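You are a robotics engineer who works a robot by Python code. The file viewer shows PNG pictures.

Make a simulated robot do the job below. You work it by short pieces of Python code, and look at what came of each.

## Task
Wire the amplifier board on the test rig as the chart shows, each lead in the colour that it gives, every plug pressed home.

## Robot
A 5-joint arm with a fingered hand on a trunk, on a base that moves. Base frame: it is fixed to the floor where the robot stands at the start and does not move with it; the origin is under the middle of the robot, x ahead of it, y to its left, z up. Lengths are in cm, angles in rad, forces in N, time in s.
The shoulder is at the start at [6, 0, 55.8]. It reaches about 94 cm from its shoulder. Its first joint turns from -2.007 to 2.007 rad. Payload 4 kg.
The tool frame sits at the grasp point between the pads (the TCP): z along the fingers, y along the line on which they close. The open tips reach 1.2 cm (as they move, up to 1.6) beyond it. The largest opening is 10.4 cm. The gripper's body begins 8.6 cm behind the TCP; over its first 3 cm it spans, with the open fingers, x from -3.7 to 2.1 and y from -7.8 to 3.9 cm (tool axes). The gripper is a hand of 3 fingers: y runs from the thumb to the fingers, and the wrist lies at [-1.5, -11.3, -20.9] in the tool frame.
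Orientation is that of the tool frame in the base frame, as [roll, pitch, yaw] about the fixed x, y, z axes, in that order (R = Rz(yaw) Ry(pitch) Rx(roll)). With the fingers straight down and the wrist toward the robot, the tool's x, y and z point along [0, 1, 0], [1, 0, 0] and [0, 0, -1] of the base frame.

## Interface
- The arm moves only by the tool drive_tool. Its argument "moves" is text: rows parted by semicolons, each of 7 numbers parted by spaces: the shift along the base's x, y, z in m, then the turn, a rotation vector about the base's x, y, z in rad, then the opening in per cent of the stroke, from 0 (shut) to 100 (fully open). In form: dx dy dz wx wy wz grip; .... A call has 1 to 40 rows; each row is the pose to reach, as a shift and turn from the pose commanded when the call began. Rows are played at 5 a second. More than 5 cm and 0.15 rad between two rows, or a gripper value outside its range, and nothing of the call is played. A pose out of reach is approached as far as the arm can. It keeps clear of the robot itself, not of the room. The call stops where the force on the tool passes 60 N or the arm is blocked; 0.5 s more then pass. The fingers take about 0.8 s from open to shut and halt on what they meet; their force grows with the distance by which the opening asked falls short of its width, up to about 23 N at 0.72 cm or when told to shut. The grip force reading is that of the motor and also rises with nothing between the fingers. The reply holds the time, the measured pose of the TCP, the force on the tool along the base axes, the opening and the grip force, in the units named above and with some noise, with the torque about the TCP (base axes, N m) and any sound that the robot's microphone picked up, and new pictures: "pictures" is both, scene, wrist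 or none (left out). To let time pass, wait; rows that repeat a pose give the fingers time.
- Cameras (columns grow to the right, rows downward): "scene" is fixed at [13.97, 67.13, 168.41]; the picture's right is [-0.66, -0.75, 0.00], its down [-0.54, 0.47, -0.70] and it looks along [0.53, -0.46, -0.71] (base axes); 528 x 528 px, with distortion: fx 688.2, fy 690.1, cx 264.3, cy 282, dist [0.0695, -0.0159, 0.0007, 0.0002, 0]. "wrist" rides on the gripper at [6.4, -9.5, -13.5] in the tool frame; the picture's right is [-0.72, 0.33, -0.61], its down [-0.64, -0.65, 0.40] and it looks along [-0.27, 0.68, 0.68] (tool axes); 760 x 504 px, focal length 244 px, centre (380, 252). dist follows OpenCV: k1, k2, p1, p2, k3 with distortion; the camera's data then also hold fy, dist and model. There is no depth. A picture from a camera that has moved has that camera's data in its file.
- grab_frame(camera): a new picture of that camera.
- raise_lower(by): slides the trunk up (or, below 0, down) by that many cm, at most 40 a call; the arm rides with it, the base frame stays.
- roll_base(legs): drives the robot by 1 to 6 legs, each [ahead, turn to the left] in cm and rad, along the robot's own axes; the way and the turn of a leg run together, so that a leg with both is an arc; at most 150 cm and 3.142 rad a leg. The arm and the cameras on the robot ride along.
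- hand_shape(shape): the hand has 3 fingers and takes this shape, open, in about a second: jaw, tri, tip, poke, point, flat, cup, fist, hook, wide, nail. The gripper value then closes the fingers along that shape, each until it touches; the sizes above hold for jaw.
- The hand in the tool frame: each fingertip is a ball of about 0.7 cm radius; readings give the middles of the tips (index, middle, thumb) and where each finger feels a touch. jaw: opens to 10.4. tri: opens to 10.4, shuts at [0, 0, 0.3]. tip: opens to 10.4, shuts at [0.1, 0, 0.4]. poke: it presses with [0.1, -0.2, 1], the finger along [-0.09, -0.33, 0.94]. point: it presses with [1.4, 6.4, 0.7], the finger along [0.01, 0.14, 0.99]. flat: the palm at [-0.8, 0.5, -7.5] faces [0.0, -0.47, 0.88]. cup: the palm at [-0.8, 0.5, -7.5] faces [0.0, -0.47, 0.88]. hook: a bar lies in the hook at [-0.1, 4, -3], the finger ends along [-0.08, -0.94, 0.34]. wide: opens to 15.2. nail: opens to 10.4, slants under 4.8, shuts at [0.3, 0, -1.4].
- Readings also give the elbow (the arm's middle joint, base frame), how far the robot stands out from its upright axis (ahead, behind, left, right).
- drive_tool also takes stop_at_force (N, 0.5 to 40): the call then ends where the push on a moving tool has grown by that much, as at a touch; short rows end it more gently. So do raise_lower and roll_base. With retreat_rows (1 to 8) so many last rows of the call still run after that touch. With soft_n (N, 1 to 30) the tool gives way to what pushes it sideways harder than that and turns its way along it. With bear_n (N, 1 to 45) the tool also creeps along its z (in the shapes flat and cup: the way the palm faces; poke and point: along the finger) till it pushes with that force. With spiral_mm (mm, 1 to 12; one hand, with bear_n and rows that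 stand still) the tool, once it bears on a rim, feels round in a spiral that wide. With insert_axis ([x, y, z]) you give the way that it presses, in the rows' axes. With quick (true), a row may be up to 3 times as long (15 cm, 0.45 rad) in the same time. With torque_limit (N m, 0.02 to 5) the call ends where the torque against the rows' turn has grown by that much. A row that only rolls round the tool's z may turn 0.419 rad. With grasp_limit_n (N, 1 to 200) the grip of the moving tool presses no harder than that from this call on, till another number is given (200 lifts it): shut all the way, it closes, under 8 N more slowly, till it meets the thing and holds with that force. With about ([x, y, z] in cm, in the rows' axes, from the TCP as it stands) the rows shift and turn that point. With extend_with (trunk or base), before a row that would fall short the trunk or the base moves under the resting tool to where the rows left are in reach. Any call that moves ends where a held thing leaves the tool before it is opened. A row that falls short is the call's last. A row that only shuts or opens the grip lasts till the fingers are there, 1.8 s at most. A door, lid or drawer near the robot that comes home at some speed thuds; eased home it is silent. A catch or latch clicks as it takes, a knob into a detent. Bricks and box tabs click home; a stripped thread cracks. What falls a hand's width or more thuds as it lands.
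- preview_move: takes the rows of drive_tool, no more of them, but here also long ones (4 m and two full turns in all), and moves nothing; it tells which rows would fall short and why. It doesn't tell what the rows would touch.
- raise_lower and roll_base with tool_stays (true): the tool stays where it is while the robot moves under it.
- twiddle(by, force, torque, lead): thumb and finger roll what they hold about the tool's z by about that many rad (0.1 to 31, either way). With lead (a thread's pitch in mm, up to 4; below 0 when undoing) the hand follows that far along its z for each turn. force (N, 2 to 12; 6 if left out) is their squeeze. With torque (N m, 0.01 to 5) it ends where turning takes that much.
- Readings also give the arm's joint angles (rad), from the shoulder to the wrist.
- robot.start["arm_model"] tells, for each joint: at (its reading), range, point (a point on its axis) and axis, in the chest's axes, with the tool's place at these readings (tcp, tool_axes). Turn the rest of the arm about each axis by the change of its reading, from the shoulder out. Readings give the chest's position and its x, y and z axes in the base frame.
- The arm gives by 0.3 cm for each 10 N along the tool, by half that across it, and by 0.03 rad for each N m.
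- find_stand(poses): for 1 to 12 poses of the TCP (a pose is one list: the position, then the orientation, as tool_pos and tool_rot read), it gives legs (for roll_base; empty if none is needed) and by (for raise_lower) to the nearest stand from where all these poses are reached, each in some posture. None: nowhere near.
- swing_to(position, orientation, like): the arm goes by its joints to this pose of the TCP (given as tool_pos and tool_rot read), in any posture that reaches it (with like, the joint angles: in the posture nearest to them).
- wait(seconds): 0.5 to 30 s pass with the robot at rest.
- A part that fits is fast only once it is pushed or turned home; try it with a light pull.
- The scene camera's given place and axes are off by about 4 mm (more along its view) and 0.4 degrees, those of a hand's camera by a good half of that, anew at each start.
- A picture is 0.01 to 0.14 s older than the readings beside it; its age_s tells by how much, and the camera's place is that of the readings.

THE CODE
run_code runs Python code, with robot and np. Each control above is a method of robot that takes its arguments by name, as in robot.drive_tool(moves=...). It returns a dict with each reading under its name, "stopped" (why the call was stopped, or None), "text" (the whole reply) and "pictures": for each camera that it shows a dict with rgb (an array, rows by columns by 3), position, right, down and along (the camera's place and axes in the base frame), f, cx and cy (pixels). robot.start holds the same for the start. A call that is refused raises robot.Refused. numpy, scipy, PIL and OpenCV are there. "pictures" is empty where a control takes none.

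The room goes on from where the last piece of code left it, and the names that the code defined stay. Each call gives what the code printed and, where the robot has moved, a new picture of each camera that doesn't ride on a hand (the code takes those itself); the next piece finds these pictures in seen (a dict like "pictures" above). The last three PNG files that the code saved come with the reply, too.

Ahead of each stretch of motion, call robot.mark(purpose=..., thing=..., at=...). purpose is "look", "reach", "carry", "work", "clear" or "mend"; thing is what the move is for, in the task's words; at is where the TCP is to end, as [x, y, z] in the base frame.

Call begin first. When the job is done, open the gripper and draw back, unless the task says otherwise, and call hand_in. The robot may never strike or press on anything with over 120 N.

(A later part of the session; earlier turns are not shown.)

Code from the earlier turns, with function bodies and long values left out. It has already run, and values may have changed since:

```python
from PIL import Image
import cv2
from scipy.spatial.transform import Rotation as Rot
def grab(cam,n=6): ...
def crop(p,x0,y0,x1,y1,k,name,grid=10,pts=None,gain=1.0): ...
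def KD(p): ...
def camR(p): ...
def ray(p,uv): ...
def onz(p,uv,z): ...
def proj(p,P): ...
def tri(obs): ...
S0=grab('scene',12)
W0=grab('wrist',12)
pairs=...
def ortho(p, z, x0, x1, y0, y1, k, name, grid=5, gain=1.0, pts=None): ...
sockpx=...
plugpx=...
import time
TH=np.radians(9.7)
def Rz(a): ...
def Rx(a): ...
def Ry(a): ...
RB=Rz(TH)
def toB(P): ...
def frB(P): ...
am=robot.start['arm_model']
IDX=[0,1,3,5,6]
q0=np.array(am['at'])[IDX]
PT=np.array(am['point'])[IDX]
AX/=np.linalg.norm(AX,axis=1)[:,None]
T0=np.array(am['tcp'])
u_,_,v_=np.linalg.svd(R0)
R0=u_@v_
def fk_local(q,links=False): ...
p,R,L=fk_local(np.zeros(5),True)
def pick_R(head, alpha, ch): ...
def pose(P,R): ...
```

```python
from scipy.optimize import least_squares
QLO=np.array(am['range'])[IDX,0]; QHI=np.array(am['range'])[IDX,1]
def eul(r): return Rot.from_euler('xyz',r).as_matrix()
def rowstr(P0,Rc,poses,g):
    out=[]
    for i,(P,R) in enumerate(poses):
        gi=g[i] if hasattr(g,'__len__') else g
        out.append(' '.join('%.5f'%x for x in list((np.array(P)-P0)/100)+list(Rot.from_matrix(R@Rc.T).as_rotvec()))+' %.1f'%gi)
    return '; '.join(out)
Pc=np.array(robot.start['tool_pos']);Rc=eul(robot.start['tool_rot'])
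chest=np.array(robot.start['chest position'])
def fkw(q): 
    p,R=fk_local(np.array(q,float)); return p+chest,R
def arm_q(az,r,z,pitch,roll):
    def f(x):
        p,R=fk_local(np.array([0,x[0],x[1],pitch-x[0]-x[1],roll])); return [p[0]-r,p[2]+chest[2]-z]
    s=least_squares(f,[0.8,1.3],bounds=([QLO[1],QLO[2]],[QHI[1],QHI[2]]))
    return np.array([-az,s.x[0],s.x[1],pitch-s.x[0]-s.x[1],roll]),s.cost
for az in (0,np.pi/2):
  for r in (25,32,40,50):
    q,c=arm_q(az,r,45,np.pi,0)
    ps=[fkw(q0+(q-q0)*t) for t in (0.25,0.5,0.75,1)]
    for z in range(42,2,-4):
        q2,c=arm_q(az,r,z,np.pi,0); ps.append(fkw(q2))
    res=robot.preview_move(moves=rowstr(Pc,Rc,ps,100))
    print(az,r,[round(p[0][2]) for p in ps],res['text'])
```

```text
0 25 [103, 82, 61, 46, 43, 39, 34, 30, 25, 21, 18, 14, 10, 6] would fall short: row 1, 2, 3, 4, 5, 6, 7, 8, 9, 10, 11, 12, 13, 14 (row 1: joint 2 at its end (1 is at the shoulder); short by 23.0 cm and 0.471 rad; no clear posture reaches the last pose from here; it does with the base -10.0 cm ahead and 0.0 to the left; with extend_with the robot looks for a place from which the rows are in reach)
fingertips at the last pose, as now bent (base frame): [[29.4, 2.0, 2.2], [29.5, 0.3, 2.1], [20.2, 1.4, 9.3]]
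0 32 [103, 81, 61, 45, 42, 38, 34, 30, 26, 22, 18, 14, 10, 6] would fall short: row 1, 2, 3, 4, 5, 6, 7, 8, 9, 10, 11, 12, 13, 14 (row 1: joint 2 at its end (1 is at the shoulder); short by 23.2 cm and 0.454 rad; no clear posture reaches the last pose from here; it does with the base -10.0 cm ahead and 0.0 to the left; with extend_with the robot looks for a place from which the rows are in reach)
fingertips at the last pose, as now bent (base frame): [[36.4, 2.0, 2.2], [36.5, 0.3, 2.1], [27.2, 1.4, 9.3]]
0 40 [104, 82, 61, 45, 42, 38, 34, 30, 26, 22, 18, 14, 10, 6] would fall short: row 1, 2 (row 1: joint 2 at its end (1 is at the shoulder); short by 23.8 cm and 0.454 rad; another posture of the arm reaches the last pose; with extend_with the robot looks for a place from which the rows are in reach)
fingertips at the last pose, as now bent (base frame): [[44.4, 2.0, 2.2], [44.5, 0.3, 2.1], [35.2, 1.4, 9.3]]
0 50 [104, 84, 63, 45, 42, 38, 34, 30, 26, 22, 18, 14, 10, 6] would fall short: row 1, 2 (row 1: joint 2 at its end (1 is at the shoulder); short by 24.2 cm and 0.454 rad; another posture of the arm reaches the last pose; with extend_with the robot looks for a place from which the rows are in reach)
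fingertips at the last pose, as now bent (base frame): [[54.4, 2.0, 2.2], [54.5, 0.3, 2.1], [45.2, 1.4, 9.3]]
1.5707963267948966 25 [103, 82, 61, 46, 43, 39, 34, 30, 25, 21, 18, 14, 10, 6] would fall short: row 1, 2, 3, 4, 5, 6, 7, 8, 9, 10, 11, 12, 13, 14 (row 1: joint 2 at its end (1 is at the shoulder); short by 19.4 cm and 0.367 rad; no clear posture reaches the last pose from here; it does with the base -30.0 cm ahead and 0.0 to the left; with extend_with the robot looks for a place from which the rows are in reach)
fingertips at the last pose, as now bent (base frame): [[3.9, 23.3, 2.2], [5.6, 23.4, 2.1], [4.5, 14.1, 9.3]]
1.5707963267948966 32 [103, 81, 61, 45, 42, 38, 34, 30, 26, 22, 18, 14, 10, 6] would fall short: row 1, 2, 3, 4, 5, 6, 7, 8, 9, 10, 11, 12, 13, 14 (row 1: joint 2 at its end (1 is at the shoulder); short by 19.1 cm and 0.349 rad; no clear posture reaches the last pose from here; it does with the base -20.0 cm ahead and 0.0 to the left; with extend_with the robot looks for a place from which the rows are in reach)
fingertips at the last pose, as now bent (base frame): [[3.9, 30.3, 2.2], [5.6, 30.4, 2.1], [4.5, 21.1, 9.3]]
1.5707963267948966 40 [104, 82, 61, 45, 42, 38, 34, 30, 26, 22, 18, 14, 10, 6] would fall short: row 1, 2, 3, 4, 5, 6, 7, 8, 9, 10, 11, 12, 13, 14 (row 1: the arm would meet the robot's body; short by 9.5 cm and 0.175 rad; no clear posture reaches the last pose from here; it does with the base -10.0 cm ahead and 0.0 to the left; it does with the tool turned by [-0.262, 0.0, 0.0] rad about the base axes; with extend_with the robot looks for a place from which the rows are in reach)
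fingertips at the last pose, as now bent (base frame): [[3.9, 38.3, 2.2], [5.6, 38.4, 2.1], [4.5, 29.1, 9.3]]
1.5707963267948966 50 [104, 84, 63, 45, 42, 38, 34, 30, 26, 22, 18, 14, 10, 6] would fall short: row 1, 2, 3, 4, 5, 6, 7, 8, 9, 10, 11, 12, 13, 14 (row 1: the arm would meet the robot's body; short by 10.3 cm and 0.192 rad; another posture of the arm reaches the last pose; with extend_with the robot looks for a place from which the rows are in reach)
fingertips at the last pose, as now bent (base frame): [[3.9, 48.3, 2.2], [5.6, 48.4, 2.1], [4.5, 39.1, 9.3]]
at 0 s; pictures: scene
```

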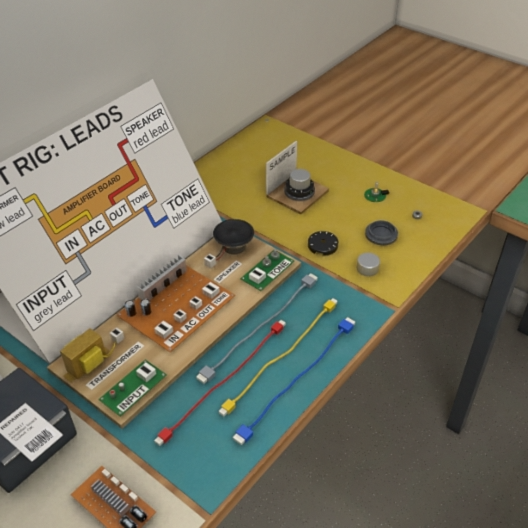

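```python
def probe(q):
    t=robot.preview_move(moves=rowstr(Pc,Rc,[fkw(q)],100))['text']
    if 'would fall short' not in t: return 'o',t
    if 'another posture' in t: return 'o',t
    if 'trunk' in t: return 't',t
    return '#',t
t0=time.time()
for az in (0,np.pi/4,np.pi/2):
    print('az',az)
    for z in (50,42,34,28,22,14):
        line=''
        for r in (16,20,24,28,32,36,40,44,48):
            best='-'
            for pitch in (np.pi,np.pi+0.6):
                q,c=arm_q(az,r,z,pitch,0)
                if c>1e-3 or abs(q[3])>2.0: continue
                best,t=probe(q)
                if best=='o':break
            line+=best+'  '
        print(z,line)
        if time.time()-t0>200: break
print(t,time.time()-t0)
```

```text
az 0
50 o  o  o  o  o  o  o  o  o  
42 -  o  o  o  o  o  o  o  o  
34 -  o  o  o  o  o  o  o  o  
28 #  #  #  #  o  o  o  o  o  
22 #  #  #  #  o  o  o  o  o  
14 #  #  #  #  o  o  o  o  o  
az 0.7853981633974483
50 t  t  o  o  o  o  o  o  o  
42 -  t  o  o  o  o  o  o  o  
34 -  t  t  o  o  o  o  o  o  
28 #  #  #  #  o  o  o  o  o  
22 #  #  #  #  o  o  o  o  o  
14 #  #  #  #  #  o  o  o  o  
az 1.5707963267948966
50 t  t  t  o  o  o  o  o  o  
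42 -  t  t  o  o  o  o  o  o  
34 -  t  t  t  o  o  o  o  o  
28 #  #  #  #  o  o  o  o  o  
22 #  #  #  #  #  o  o  o  o  
14 #  #  #  #  #  #  o  o  o  
would fall short: row 1 (row 1: joint 2 at its end (1 is at the shoulder); short by 108.2 cm and 1.676 rad; another posture of the arm reaches the last pose; with extend_with the robot looks for a place from which the rows are in reach)
fingertips at the last pose, as now bent (base frame): [[3.9, 46.3, 10.2], [5.6, 46.4, 10.1], [4.5, 37.1, 17.3]] 35.80264711380005
at 0 s; pictures: scene
```

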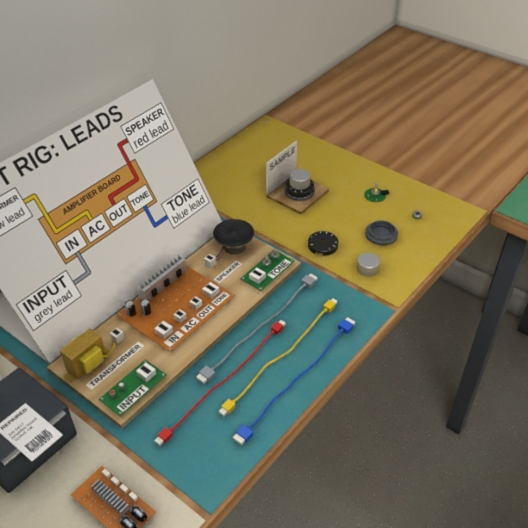

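```python
A_T=np.array([0,0.602,0.799]); A_T/=np.linalg.norm(A_T)
p_zero,R_zero=fk_local(np.zeros(5))
OFF=R_zero.T@(np.array([6,0,p_zero[2]])-p_zero)   # tool-frame point on the roll axis
print(OFF)
def fk(q,base,cz,links=False):
    o=fk_local(np.array(q,float),links); Rb=Rz(base[2]); t=np.array([base[0],base[1],cz])
    if links: return Rb@o[0]+t,Rb@o[1],[Rb@l+t for l in o[2]]
    return Rb@o[0]+t,Rb@o[1]
def ik(P,R,base,cz,seed=None,wr=3.0):
    seeds=[seed] if seed is not None else None
    if seeds is None:
        sh=np.array(base[:2])+6*np.array([np.cos(base[2]),np.sin(base[2])])
        az=np.arctan2(P[1]-sh[1],P[0]-sh[0])-base[2]; az=(az+np.pi)%(2*np.pi)-np.pi
        seeds=[np.array([-az,0.8,1.3,w,r]) for w in(0.,1.5) for r in(-2.,0.,2.)]
    best=None
    for s0 in seeds:
        def f(q):
            p,Rr=fk(q,base,cz); return np.r_[(p-P)*10,wr*Rot.from_matrix(Rr@R.T).as_rotvec()]
        s=least_squares(f,np.clip(s0,QLO+1e-4,QHI-1e-4),bounds=(QLO,QHI))
        if best is None or s.cost<best.cost-1e-9: best=s
    p,Rr=fk(best.x,base,cz)
    return best.x,np.linalg.norm(p-P),np.degrees(Rot.from_matrix(Rr@R.T).as_rotvec())
def arc_end(base,s,t):
    x,y,h=base
    c=s if abs(t)<1e-9 else 2*s/t*np.sin(t/2)
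    return np.array([x+c*np.cos(h+t/2),y+c*np.sin(h+t/2),h+t])
def shoulder(base): return np.array([base[0]+6*np.cos(base[2]),base[1]+6*np.sin(base[2]),0])
def plane_err(P,R,base):
    # lateral distance of the shoulder axis from the vertical plane of the roll axis
    a=R@A_T; o=np.array(P)+R@OFF; n=np.array([-a[1],a[0]]); n/=np.linalg.norm(n)
    return float(n@(shoulder(base)[:2]-o[:2]))
def bB(base): 
    p=toB([base[0],base[1],0]); return np.array([p[0],p[1],np.degrees(base[2]-TH)])
ortho(S0,81.7,54,61,29,37,120,'a.png',grid=1)
Pg=np.array([57.114,33.08,81.45]); Rg=pick_R(np.pi/2,np.radians(48),1)
b0=np.array([0,0.0,0.0])
from scipy.optimize import brentq
for s_ in (18,20,22,24,26):
    t_=brentq(lambda t:plane_err(Pg,Rg,arc_end(b0,s_,t)),-1.5,0.2)
    b=arc_end(b0,s_,t_); print(s_,t_,bB(b),ik(Pg,Rg,b,95.85))
```

```text
[-1.498  2.814 -2.12 ]
Traceback (most recent call last):
  File "code8", line 40, in <module>
    t_=brentq(lambda t:plane_err(Pg,Rg,arc_end(b0,s_,t)),-1.5,0.2)
ValueError: f(a) and f(b) must have different signs
at 0 s; pictures: a.png
```

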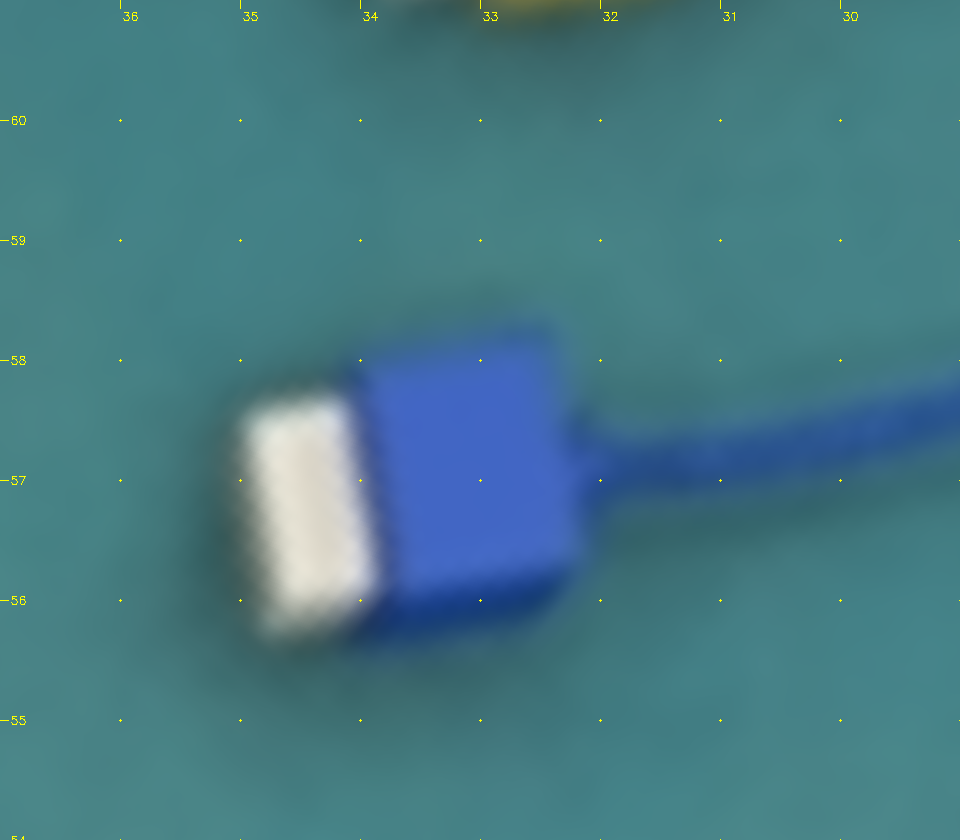

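```python
for al in (45,48,52):
  Rg=pick_R(np.radians(91),np.radians(al),1)
  for t_ in (-0.6,-0.75,-0.9):
    s_=brentq(lambda s:plane_err(Pg,Rg,arc_end(b0,s,t_)),0,60)
    b=arc_end(b0,s_,t_); print(al,round(s_,1),t_,bB(b),ik(Pg,Rg,b,95.85))
```

```text
45 26.2 -0.6 [ 23.037 -11.682 -44.077] (array([-1.54 ,  0.358,  2.381, -0.568,  1.029]), np.float64(1.4791211742753849e-07), array([-0.002, -0.003, -0.005]))
45 25.9 -0.75 [ 21.638 -13.097 -52.672] (array([-1.69 ,  0.408,  2.286, -0.523,  1.029]), np.float64(1.3823726761111874e-07), array([-0.002, -0.003, -0.005]))
45 25.9 -0.9 [ 20.4   -14.542 -61.266] (array([-1.84 ,  0.457,  2.193, -0.479,  1.029]), np.float64(1.312434766049949e-07), array([-0.002, -0.003, -0.005]))
48 27.6 -0.6 [ 24.26  -12.302 -44.077] (array([-1.565,  0.37 ,  2.41 , -0.645,  1.074]), np.float64(1.5389606782714368e-07), array([-0.002, -0.003, -0.005]))
48 27.3 -0.75 [ 22.851 -13.831 -52.672] (array([-1.715,  0.419,  2.313, -0.597,  1.074]), np.float64(1.421942075474527e-07), array([-0.002, -0.003, -0.005]))
48 27.4 -0.9 [ 21.595 -15.394 -61.266] (array([-1.865,  0.467,  2.217, -0.549,  1.074]), np.float64(1.3351514876096296e-07), array([-0.002, -0.003, -0.005]))
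52 29.2 -0.6 [ 25.674 -13.019 -44.077] (array([-1.594,  0.392,  2.442, -0.749,  1.131]), np.float64(1.5931256601267167e-07), array([-0.002, -0.002, -0.005]))
52 29.0 -0.75 [ 24.258 -14.683 -52.672] (array([-1.744,  0.439,  2.342, -0.696,  1.131]), np.float64(1.4509186912452474e-07), array([-0.002, -0.002, -0.005]))
52 29.2 -0.9 [ 22.987 -16.386 -61.266] (array([-1.894,  0.486,  2.243, -0.644,  1.131]), np.float64(1.3433158569147799e-07), array([-0.002, -0.002, -0.005]))
at 0 s; pictures: none, as the robot has not moved
```

```python
LOG=[]
def upd(r,show=True):
    global ST
    ST=r; LOG.append({k:v for k,v in r.items() if k!='pictures'})
    if show: print(r['text'])
    return r
def base_now(): return np.array(ST['robot x, y, heading'],float)
def cz_now(): return ST['chest position'][2]
def q_now(): return np.array(ST['joint angles'])[IDX]
def P_now(): return np.array(ST['tool_pos'],float)
def R_now(): return eul(ST['tool_rot'])
Rg=pick_R(np.radians(91),np.radians(46),1)
t_=-0.7; s_=brentq(lambda s:plane_err(Pg,Rg,arc_end(b0,s,t_)),0,60)
print(s_,bB(arc_end(b0,s_,t_)))
robot.mark(purpose='reach',thing='blue lead, left plug',at=[float(x) for x in Pg])
upd(robot.roll_base(legs=[[float(s_),t_]]))
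print(arc_end(b0,s_,t_))
upd(robot.raise_lower(by=40))
```

```text
26.46059838067158 [ 22.506 -12.865 -49.807]
t: 2.4
tool_pos: [52.43, 4.69, 121.09]
tool_rot: [2.146, -0.092, 2.138]
force: [-0.5, 0.3, -0.6]
torque: [0.01, 0.0, 0.01]
width: 10.38
gripper_force: 0.1
shape: jaw
fingertips: [[0.6, 5.78, 0.32], [-1.12, 6.04, 0.38], [0.0, -6.03, 0.21]]
joint angles: [-1.246, -0.309, 0.0, 0.759, 0.0, 1.049, 0.093]
elbow: [22.87, -15.84, 89.44]
trunk travel left (down, up): [-7.1, 91.9]
robot x, y, heading: [24.37, -8.5, -0.68]
stands out: [28.6, 28.6, 32.6, 32.6]
chest position: [24.26, -8.61, 55.86]
chest axes: [[0.7741, -0.633, 0.0], [0.633, 0.7741, 0.0], [0.0, 0.0, 1.0]]
[24.352 -8.889 -0.7  ]
t: 7.9
tool_pos: [52.38, 4.56, 161.07]
tool_rot: [2.146, -0.092, 2.136]
force: [-0.3, -0.5, -0.2]
torque: [0.03, 0.0, -0.01]
width: 10.38
gripper_force: 0.1
shape: jaw
fingertips: [[0.6, 5.78, 0.32], [-1.12, 6.04, 0.38], [0.0, -6.03, 0.21]]
joint angles: [-1.244, -0.3, 0.0, 0.742, 0.0, 1.058, 0.093]
elbow: [23.03, -15.91, 129.35]
trunk travel left (down, up): [-47.1, 51.9]
robot x, y, heading: [24.37, -8.5, -0.68]
stands out: [28.6, 28.6, 32.6, 32.6]
chest position: [24.24, -8.52, 95.62]
chest axes: [[0.7741, -0.6331, 0.0], [0.6331, 0.7741, -0.0001], [0.0, 0.0001, 1.0]]
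at 8 s; pictures: scene
```

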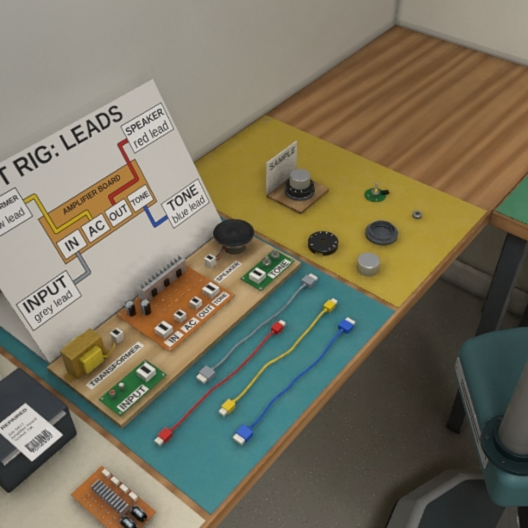

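```python
def base_now():
    c=ST['chest position'];ax=np.array(ST['chest axes']); return np.array([c[0],c[1],np.arctan2(ax[0,1],ax[0,0])])
S1=grab('scene',6)
b=base_now(); print(b,bB(b))
def loc(P): return Rz(-b[2])@(np.array(P)-np.array([b[0],b[1],0]))
pts=[proj(S1,list(shoulder(b)[:2])+[z])[0] for z in(75,80,85,90,95)]
crop(S1,370,290,528,528,5,'a.png',gain=1.6,pts=pts)
for z in (76,80,84):
    print(z,[loc(onz(S1,uv,z))[:2] for uv in[(457,365),(465,343),(500,329),(490,470),(495,500)]])
for z in (10,25):
    print(z,[loc(onz(S1,uv,z))[:2] for uv in[(386,527),(400,500),(440,475),(480,472)]])
W1=grab('wrist',2); crop(W1,0,0,760,504,1,'b.png',grid=0)
print(robot.grab_frame(camera='wrist').keys())
```

```text
[24.24  -8.52  -0.686] [ 22.458 -12.482 -48.978]
76 [array([14.324, 17.235]), array([18.976, 14.762]), array([21.914,  7.942]), array([-4.926, 16.994]), array([-9.566, 17.57 ])]
80 [array([11.286, 18.742]), array([15.738, 16.376]), array([18.548,  9.852]), array([-7.13 , 18.512]), array([-11.569,  19.063])]
84 [array([ 8.249, 20.25 ]), array([12.499, 17.991]), array([15.182, 11.761]), array([-9.334, 20.029]), array([-13.572,  20.556])]
10 [array([17.433, 20.498]), array([24.057, 15.964]), array([30.387,  4.767]), array([30.953, -5.407])]
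25 [array([10.494, 23.486]), array([16.491, 19.382]), array([22.222,  9.245]), array([22.734,  0.034])]
dict_keys(['stopped', 'text', 'taken', 'pictures'])
at 8 s; pictures: a.png, b.png
```

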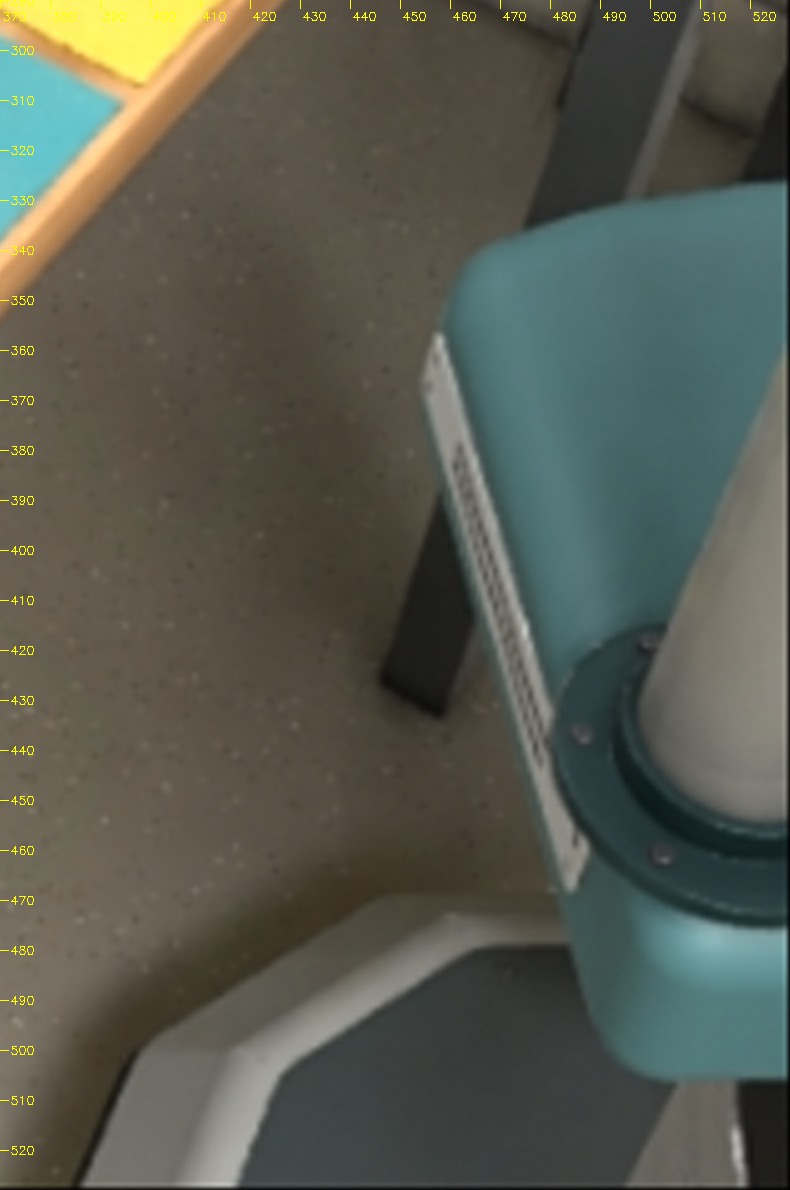

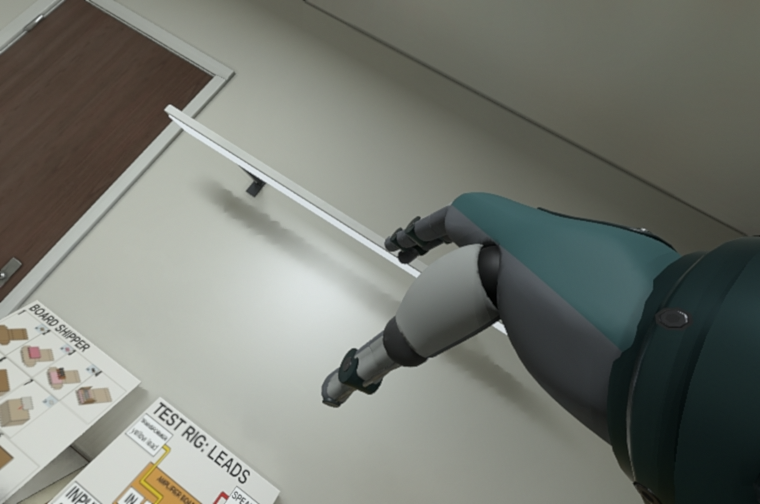

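```python
def fkerr():
    p,R=fk(q_now(),base_now(),cz_now()); return P_now()-p,np.degrees(Rot.from_matrix(R_now()@R.T).as_rotvec())
print(fkerr())
upd(robot.hand_shape(shape='tip'))
print(fkerr())
def feas_pick(P,head,ch,base,a0=0.2,a1=1.35):
    al=brentq(lambda a:plane_err(P,pick_R(head,a,ch),base),a0,a1); return al,pick_R(head,al,ch)
al,Rg=feas_pick(Pg,np.radians(91),1,base_now()); print(np.degrees(al))
def smooth(n): 
    t=np.arange(1,n+1)/n; return t*t*(3-2*t)*0.6+0.4*t
def jpath(qa,qb,base,cz,step=4.0,rstep=0.13,nmin=3):
    for n in range(nmin,60):
        ps=[fk(qa+(qb-qa)*t,base,cz) for t in np.r_[0,smooth(n)]]
        if all(np.linalg.norm(a[0]-b[0])<step and Rot.from_matrix(a[1]@b[1].T).magnitude()<rstep for a,b in zip(ps,ps[1:])): return ps[1:]
qb,e,er=ik(Pg+[0,0,12],Rg,base_now(),cz_now()); print(qb,e,er)
ps=jpath(q_now(),qb,base_now(),cz_now()); print(len(ps)); print(np.array([toB(p[0]) for p in ps]))
print(robot.preview_move(moves=rowstr(P_now(),R_now(),ps,40))['text'])
```

```text
(array([-0.163, -0.056, -0.041]), array([-0.06 ,  0.012,  0.012]))
t: 8.8
tool_pos: [52.39, 4.56, 161.08]
tool_rot: [2.146, -0.092, 2.136]
force: [0.1, 0.6, 0.1]
torque: [0.02, -0.02, -0.01]
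width: 9.8
gripper_force: 0.0
shape: tip
fingertips: [[-0.01, 5.74, 0.24], [-0.88, -0.28, -4.45], [0.0, -6.03, 0.21]]
joint angles: [-1.244, -0.3, 0.0, 0.74, 0.0, 1.059, 0.093]
elbow: [23.35, -16.01, 129.34]
trunk travel left (down, up): [-47.1, 51.9]
robot x, y, heading: [24.37, -8.5, -0.68]
stands out: [28.6, 28.6, 32.6, 32.6]
chest position: [24.25, -8.52, 95.63]
chest axes: [[0.7741, -0.6331, 0.0], [0.6331, 0.7741, -0.0001], [0.0, 0.0001, 1.0]]
(array([-0.107, -0.021, -0.089]), array([-0.091,  0.061,  0.012]))
45.367547248333445
[-1.629  0.073  2.273 -0.179  1.035] 1.5345964894123034e-07 [-0.002 -0.003 -0.005]
28
[[ 53.561  -3.638 160.589]
 [ 54.843  -2.757 159.813]
 [ 56.32   -1.695 158.822]
 [ 57.948  -0.464 157.6  ]
 [ 59.677   0.924 156.128]
 [ 61.456   2.452 154.393]
 [ 63.232   4.1   152.387]
 [ 64.953   5.843 150.108]
 [ 66.569   7.653 147.561]
 [ 68.033   9.499 144.758]
 [ 69.306  11.345 141.721]
 [ 70.353  13.158 138.481]
 [ 71.15   14.9   135.072]
 [ 71.68   16.539 131.538]
 [ 71.939  18.045 127.926]
 [ 71.93   19.391 124.285]
 [ 71.669  20.559 120.667]
 [ 71.177  21.535 117.122]
 [ 70.485  22.316 113.695]
 [ 69.63   22.903 110.432]
 [ 68.65   23.307 107.368]
 [ 67.59   23.545 104.536]
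 [ 66.493  23.64  101.961]
 [ 65.401  23.619  99.662]
 [ 64.356  23.511  97.654]
 [ 63.396  23.349  95.945]
 [ 62.558  23.164  94.542]
 [ 61.871  22.984  93.45 ]]
would fall short: row 6, 7, 8, 9, 10, 11, 12, 13, 14, 15, 16, 17, 18, 19, 20, 21, 22, 23, 24, 25, 26, 27, 28 (row 6: the arm would meet the robot's body; short by 1.3 cm and 0.017 rad; another posture of the arm reaches the last pose; with extend_with the robot looks for a place from which the rows are in reach)
fingertips at the last pose, as now bent (base frame): [[62.8, 34.4, 93.4], [57.5, 29.1, 96.2], [51.2, 32.2, 93.4]]
at 9 s; pictures: scene
```

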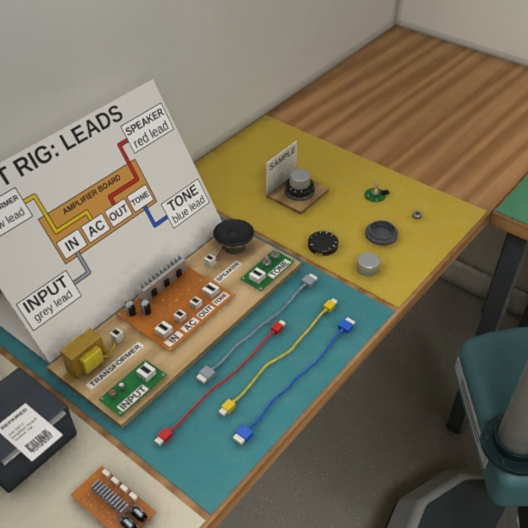

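```python
def qpath(qs,base,cz,step=4.2,rstep=0.135,nmin=2):
    from scipy.interpolate import PchipInterpolator
    qs=np.array(qs); d=[0]
    for a,b in zip(qs,qs[1:]):
        pa,pb=fk(a,base,cz),fk(b,base,cz); d.append(d[-1]+max(np.linalg.norm(pa[0]-pb[0])/step,Rot.from_matrix(pa[1]@pb[1].T).magnitude()/rstep,0.3))
    f=PchipInterpolator(np.array(d)/d[-1],qs)
    for n in range(nmin,80):
        ps=[fk(f(t),base,cz) for t in np.r_[0,smooth(n)]]
        if all(np.linalg.norm(a[0]-b[0])<step and Rot.from_matrix(a[1]@b[1].T).magnitude()<rstep for a,b in zip(ps,ps[1:])): return ps[1:]
qa=q_now()
for qm in ([-1.28,0.02,1.1,0.8,0.35],[-1.3,0.15,1.2,0.6,0.4]):
  for h in (12,8):
    qb,e,er=ik(Pg+[0,0,h],Rg,base_now(),cz_now())
    ps=qpath([qa,qm,qb],base_now(),cz_now()); print(len(ps),qb,max(toB(p[0])[0] for p in ps))
    print(robot.preview_move(moves=rowstr(P_now(),R_now(),ps,40))['text'])
```

```text
27 [-1.629  0.073  2.273 -0.179  1.035] 78.23225387066545
every row is in reach
fingertips at the last pose, as now bent (base frame): [[62.8, 34.4, 93.4], [57.5, 29.1, 96.2], [51.2, 32.2, 93.4]]
29 [-1.629  0.162  2.309 -0.304  1.035] 79.51381338721518
every row is in reach
fingertips at the last pose, as now bent (base frame): [[62.8, 34.4, 89.4], [57.5, 29.1, 92.2], [51.2, 32.2, 89.4]]
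29 [-1.629  0.073  2.273 -0.179  1.035] 82.59287848888903
every row is in reach
fingertips at the last pose, as now bent (base frame): [[62.8, 34.4, 93.4], [57.5, 29.1, 96.2], [51.2, 32.2, 93.4]]
30 [-1.629  0.162  2.309 -0.304  1.035] 82.69257133110744
every row is in reach
fingertips at the last pose, as now bent (base frame): [[62.8, 34.4, 89.4], [57.5, 29.1, 92.2], [51.2, 32.2, 89.4]]
at 14 s; pictures: scene
```

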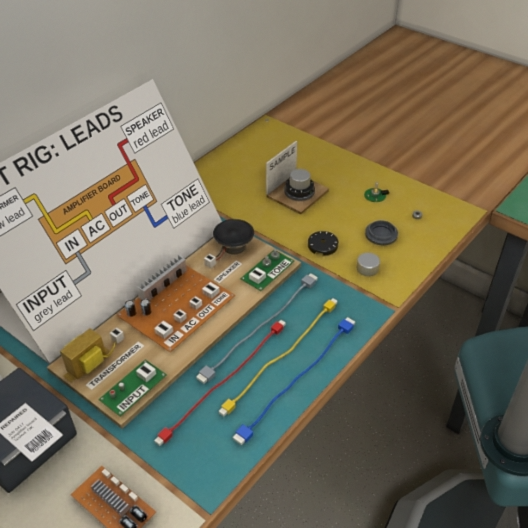

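```python
VIEWS=[]
def snap(tag,n=6,scene=True):
    w=grab('wrist',n); w['tag']=tag; w['P']=P_now(); w['R']=R_now(); w['q']=q_now(); w['base']=base_now(); w['tips']=np.array(ST['fingertips'])
    s=grab('scene',n) if scene else None
    VIEWS.append((w,s)); return w,s
def drive(ps,g,show=True,ref=None,**kw):
    P0,R0_=ref if ref is not None else (P_now(),R_now())
    return upd(robot.drive_tool(moves=rowstr(P0,R0_,ps,g),**kw),show)
qb,e,er=ik(Pg+[0,0,9],Rg,base_now(),cz_now())
ps=qpath([qa,[-1.28,0.02,1.1,0.8,0.35],qb],base_now(),cz_now())
drive(ps,np.linspace(95,36,len(ps)))
print(ps[-1][0],fkerr(),np.degrees(Rot.from_matrix(R_now()@Rg.T).as_rotvec()))
w,s=snap('pre blueL')
crop(w,0,0,760,504,2,'a.png',grid=50)
crop(s,150,300,528,528,4,'b.png',grid=20)
```

```text
t: 21.6
tool_pos: [57.14, 33.03, 90.52]
tool_rot: [3.137, -0.797, 1.756]
force: [-0.4, 0.1, 0.9]
torque: [0.03, -0.01, 0.05]
width: 3.87
gripper_force: 0.1
shape: tip
fingertips: [[-0.02, 2.56, 0.34], [-0.96, -0.35, -4.68], [-0.01, -2.72, 0.34]]
joint angles: [-1.627, 0.134, 0.0, 2.304, 0.0, -0.279, 1.038]
elbow: [33.45, -5.87, 128.61]
joints allow a turn about the tool's z of: [0.0, 0.0]
trunk travel left (down, up): [-47.1, 51.9]
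robot x, y, heading: [24.37, -8.5, -0.68]
stands out: [28.6, 28.6, 56.5, 32.6]
chest position: [24.26, -8.51, 95.63]
chest axes: [[0.7741, -0.6331, 0.0], [0.6331, 0.7741, -0.0003], [0.0002, 0.0002, 1.0]]
[57.114 33.08  90.45 ] (array([-0.077, -0.012, -0.176]), array([-0.124,  0.008, -0.051])) [ 0.326 -0.126 -0.276]
at 22 s; pictures: scene, a.png, b.png
```

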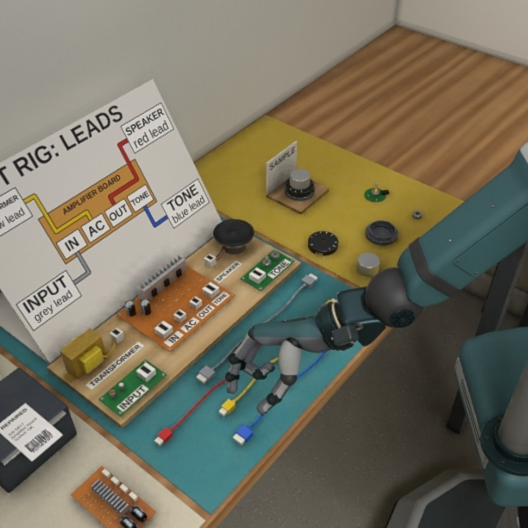

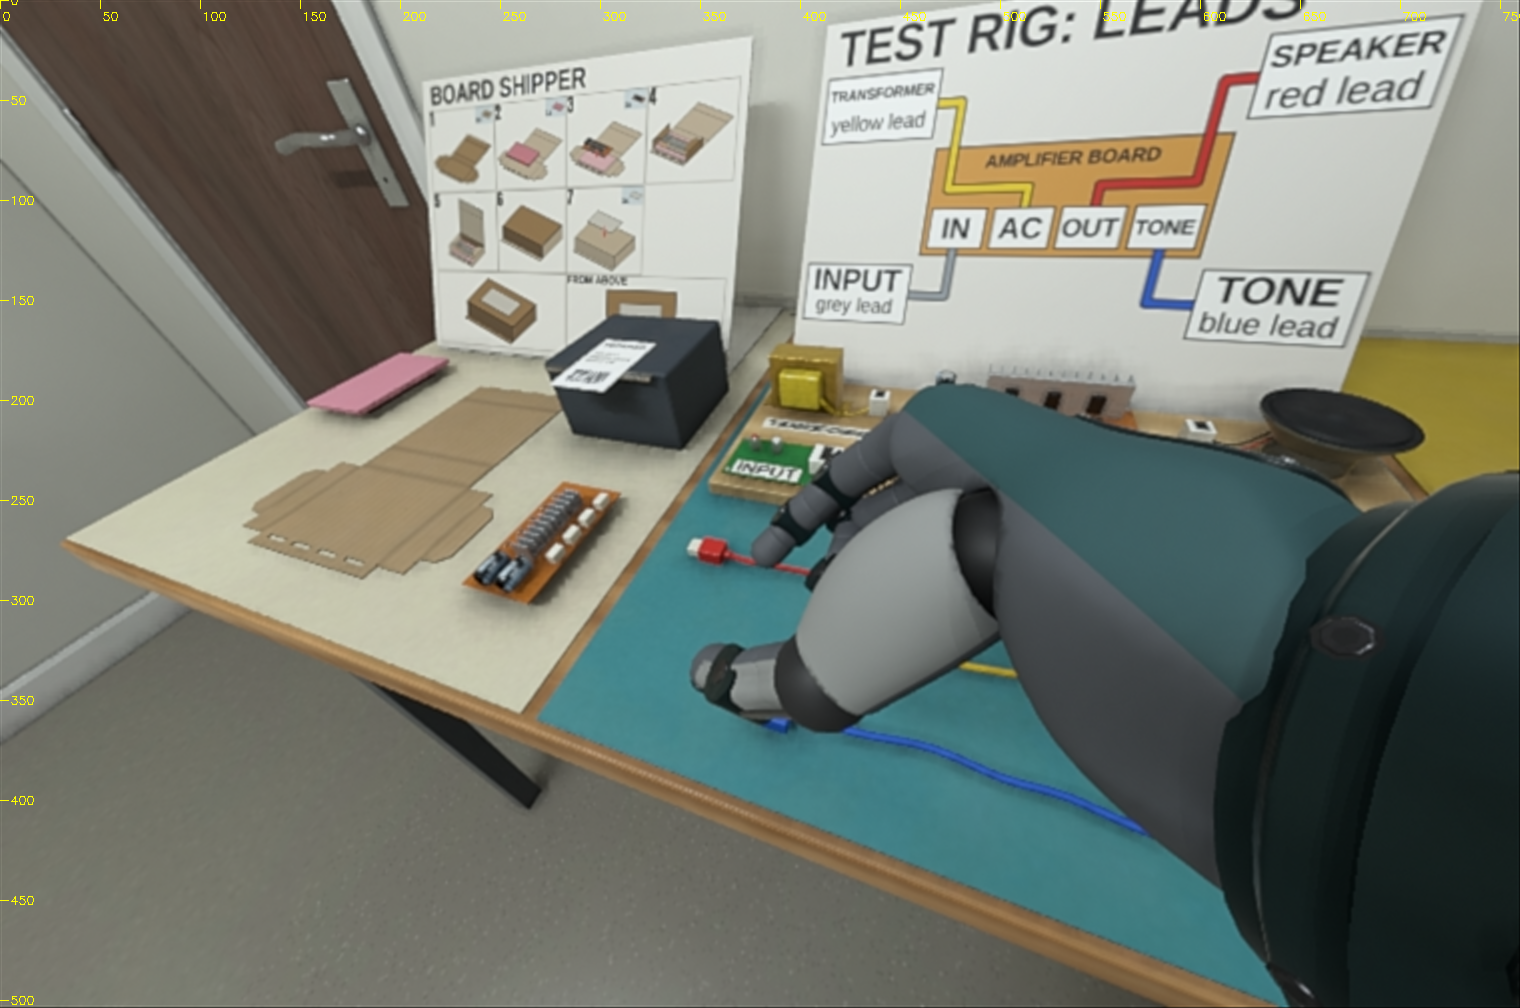

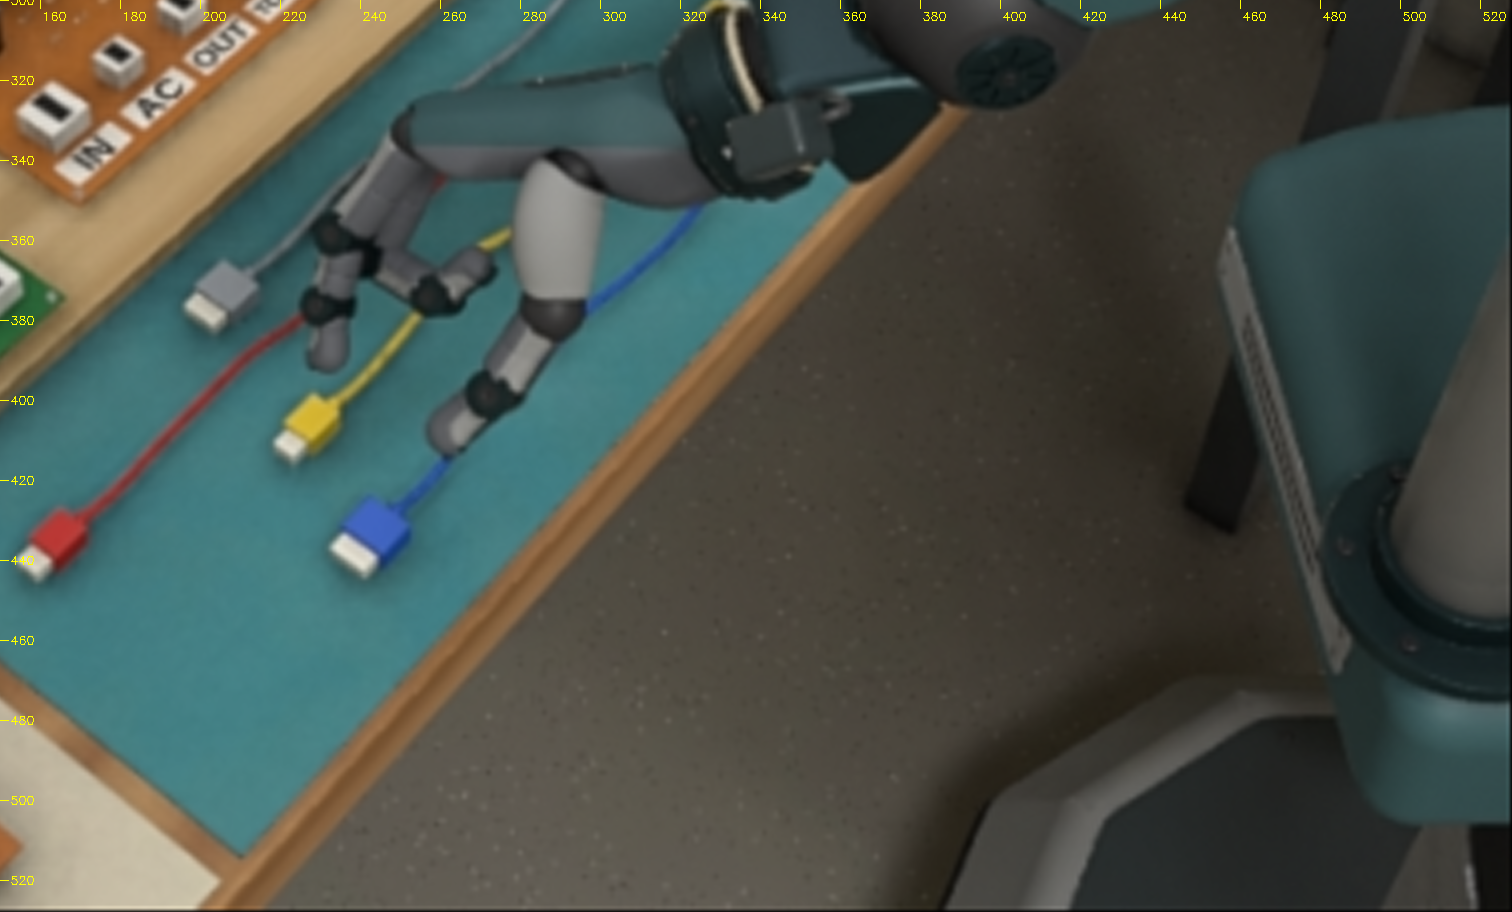

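```python
W2,S2=VIEWS[-1]
crop(W2,320,165,480,295,9,'a.png')
o1=ortho(W2,80.7,46,84,36,78,18,None); o2=ortho(S2,80.7,46,84,36,78,18,None)
Image.fromarray(np.hstack([o1,o2])).save('b.png')
print(toB(onz(W2,(268,402),0)))
print(tri([(S0,sockpx['TRANS']),(W2,(440,197.5))]),tri([(S0,sockpx['SPK']),(W2,(600,211.5))]),tri([(S0,(210.3,514.5)),(W2,(269.5,359))]),tri([(S0,plugpx['red L']),(W2,(356.5,272.5))]))
```

```text
[64.881 79.097  0.   ]
(array([84.418, 37.113, 83.275]), [array([ 0.1, -1.3]), array([-1. ,  0.9])]) (array([87.281, 15.663, 84.117]), [array([-0.,  0.]), array([ 0.1, -0. ])]) (array([51.769, 44.053, 79.676]), [array([-2.6, -2.1]), array([-1.7,  4.4])]) (array([65.252, 41.657, 81.189]), [array([-1.3, -2.7]), array([-1.6,  2.9])])
at 22 s; pictures: a.png, b.png
```

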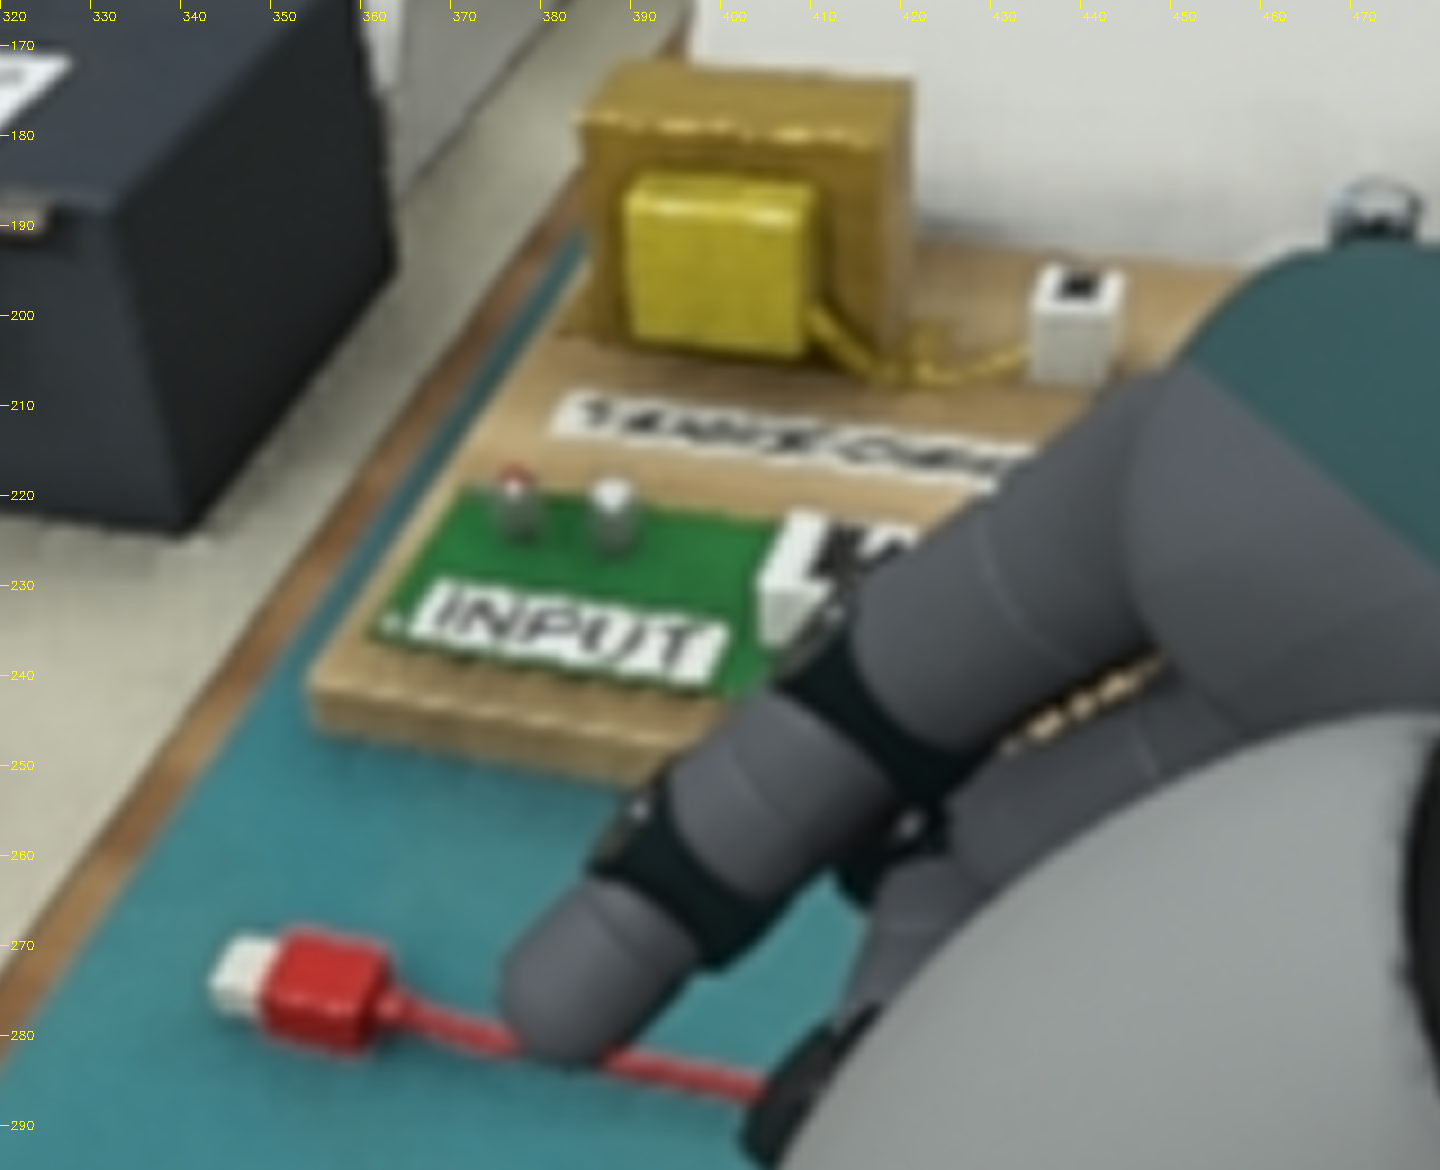

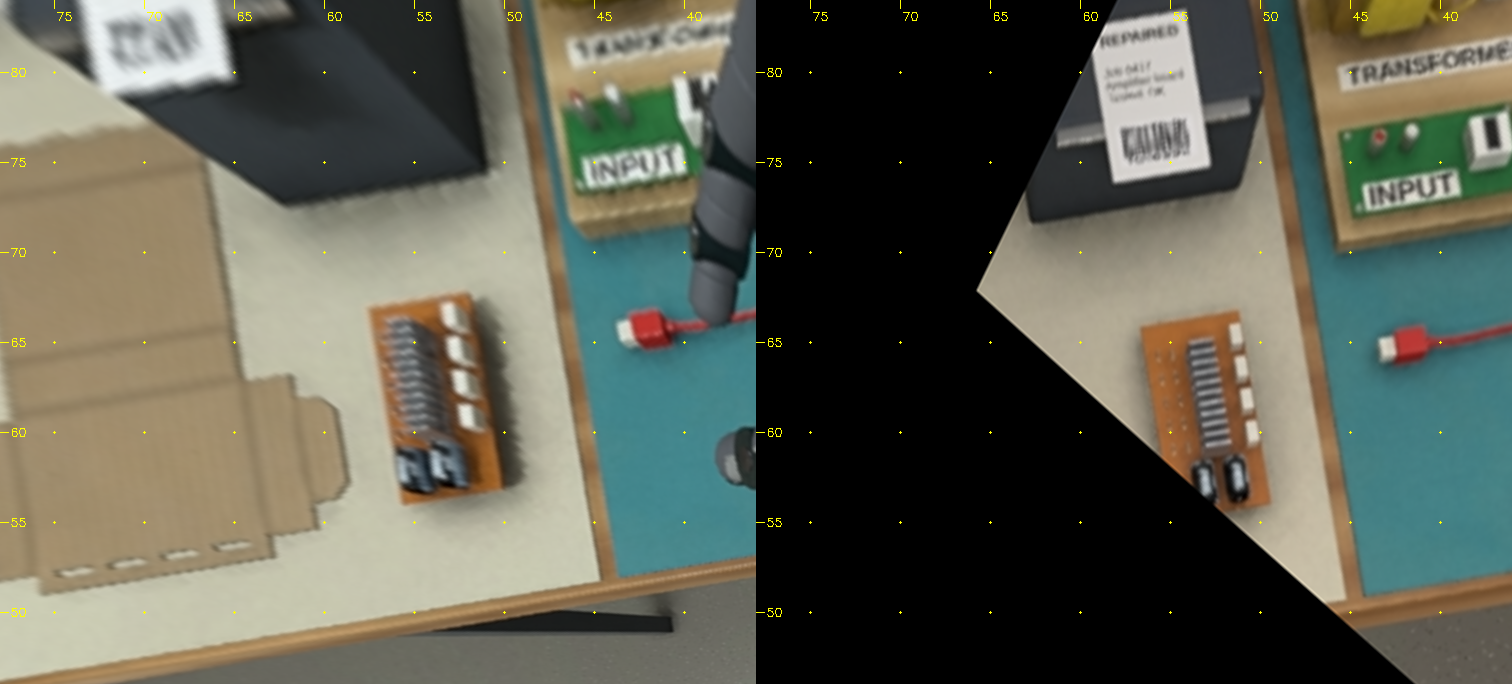

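```python
def projf(p,P):
    c=(np.asarray(P,float).reshape(-1,3)-np.array(p['position']))@camR(p).T
    K,D=KD(p); zz=np.maximum(c[:,2],1e-3); a=c[:,0]/zz;b=c[:,1]/zz;r=a*a+b*b
    f=1+D[0]*r+D[1]*r*r
    return np.stack([K[0,0]*(a*f+2*D[2]*a*b+D[3]*(r+2*a*a))+K[0,2],K[1,1]*(b*f+D[2]*(r+2*b*b)+2*D[3]*a*b)+K[1,2]],1)
def patch(p,C,e1,e2,h1,h2,res):
    a=np.arange(-round(h1/res),round(h1/res)+1)*res;b=np.arange(-round(h2/res),round(h2/res)+1)*res
    A,B=np.meshgrid(a,b); uv=projf(p,np.array(C)+A[...,None]*e1+B[...,None]*e2)
    return cv2.remap(p['rgb'].astype(np.float32),uv[:,0].reshape(A.shape).astype(np.float32),uv[:,1].reshape(A.shape).astype(np.float32),cv2.INTER_CUBIC,borderValue=(0,0,0))
def match(pa,pb,C,e1,e2,h1,h2,srch=1.5,res=0.04,Cb=None):
    Cb=C if Cb is None else Cb
    g=lambda x:cv2.GaussianBlur(x.mean(2),(0,0),2)
    ta=g(patch(pa,C,e1,e2,h1,h2,res)); tb=g(patch(pb,Cb,e1,e2,h1+srch,h2+srch,res))
    m=cv2.matchTemplate(tb,ta,cv2.TM_CCOEFF_NORMED); j,i=np.unravel_index(m.argmax(),m.shape)
    if not(0<i<m.shape[1]-1 and 0<j<m.shape[0]-1): return None,None,0
    di=0.5*(m[j,i-1]-m[j,i+1])/(m[j,i-1]-2*m[j,i]+m[j,i+1]); dj=0.5*(m[j-1,i]-m[j+1,i])/(m[j-1,i]-2*m[j,i]+m[j+1,i])
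    C2=np.array(Cb)+e1*(i+di-(m.shape[1]-1)/2)*res+e2*(j+dj-(m.shape[0]-1)/2)*res
    return projf(pa,C)[0],projf(pb,C2)[0],float(m[j,i])
EU,EV,EZ=RB[:,0],RB[:,1],np.array([0,0,1.])
ch=[((16.5,304.5),(404,131.5)),((34,329.5),(401.5,159.5)),((81.5,295.5),(452,161.5)),((199.5,178.5),(684.5,136)),((174,228),(592,169)),((162.5,103),(732,7.5)),((135,153),(623.5,59)),((38.5,219),(468,74.5))]
X=np.array([tri([(S0,a),(W2,b)])[0] for a,b in ch]); print(np.array([toB(x) for x in X]))
c0=X.mean(0); n=np.linalg.svd(X-c0)[2][2]; print(toB(n))
CH_UP=np.cross(n,-EV); CH_UP/=np.linalg.norm(CH_UP); CH_UP*=np.sign(CH_UP[2]); print(toB(CH_UP))
oa=patch(S0,c0,-EV,-CH_UP,26,20,0.07); ob=patch(W2,c0,-EV,-CH_UP,26,20,0.07)
Image.fromarray(np.clip(np.hstack([oa,ob]),0,255).astype(np.uint8)).save('a.png'); print(oa.shape)
o1=crop(W2,330,250,410,370,7,None,pts=projf(W2,P_now()+np.array(ST['fingertips'])@R_now().T)); o2=crop(S2,205,340,285,460,7,None,pts=projf(S2,P_now()+np.array(ST['fingertips'])@R_now().T))
Image.fromarray(np.hstack([o1,o2])).save('b.png')
```

```text
[[100.035  31.428  90.314]
 [ 97.655  31.305  85.989]
 [ 97.489  21.853  86.119]
 [ 99.126  -8.488  90.81 ]
 [ 96.904   0.873  86.501]
 [107.102  -8.897 103.267]
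 [104.803   0.624  98.999]
 [104.66   21.378  98.121]]
[-0.849  0.026  0.528]
[0.528 0.    0.849]
(573, 743, 3)
at 22 s; pictures: a.png, b.png
```

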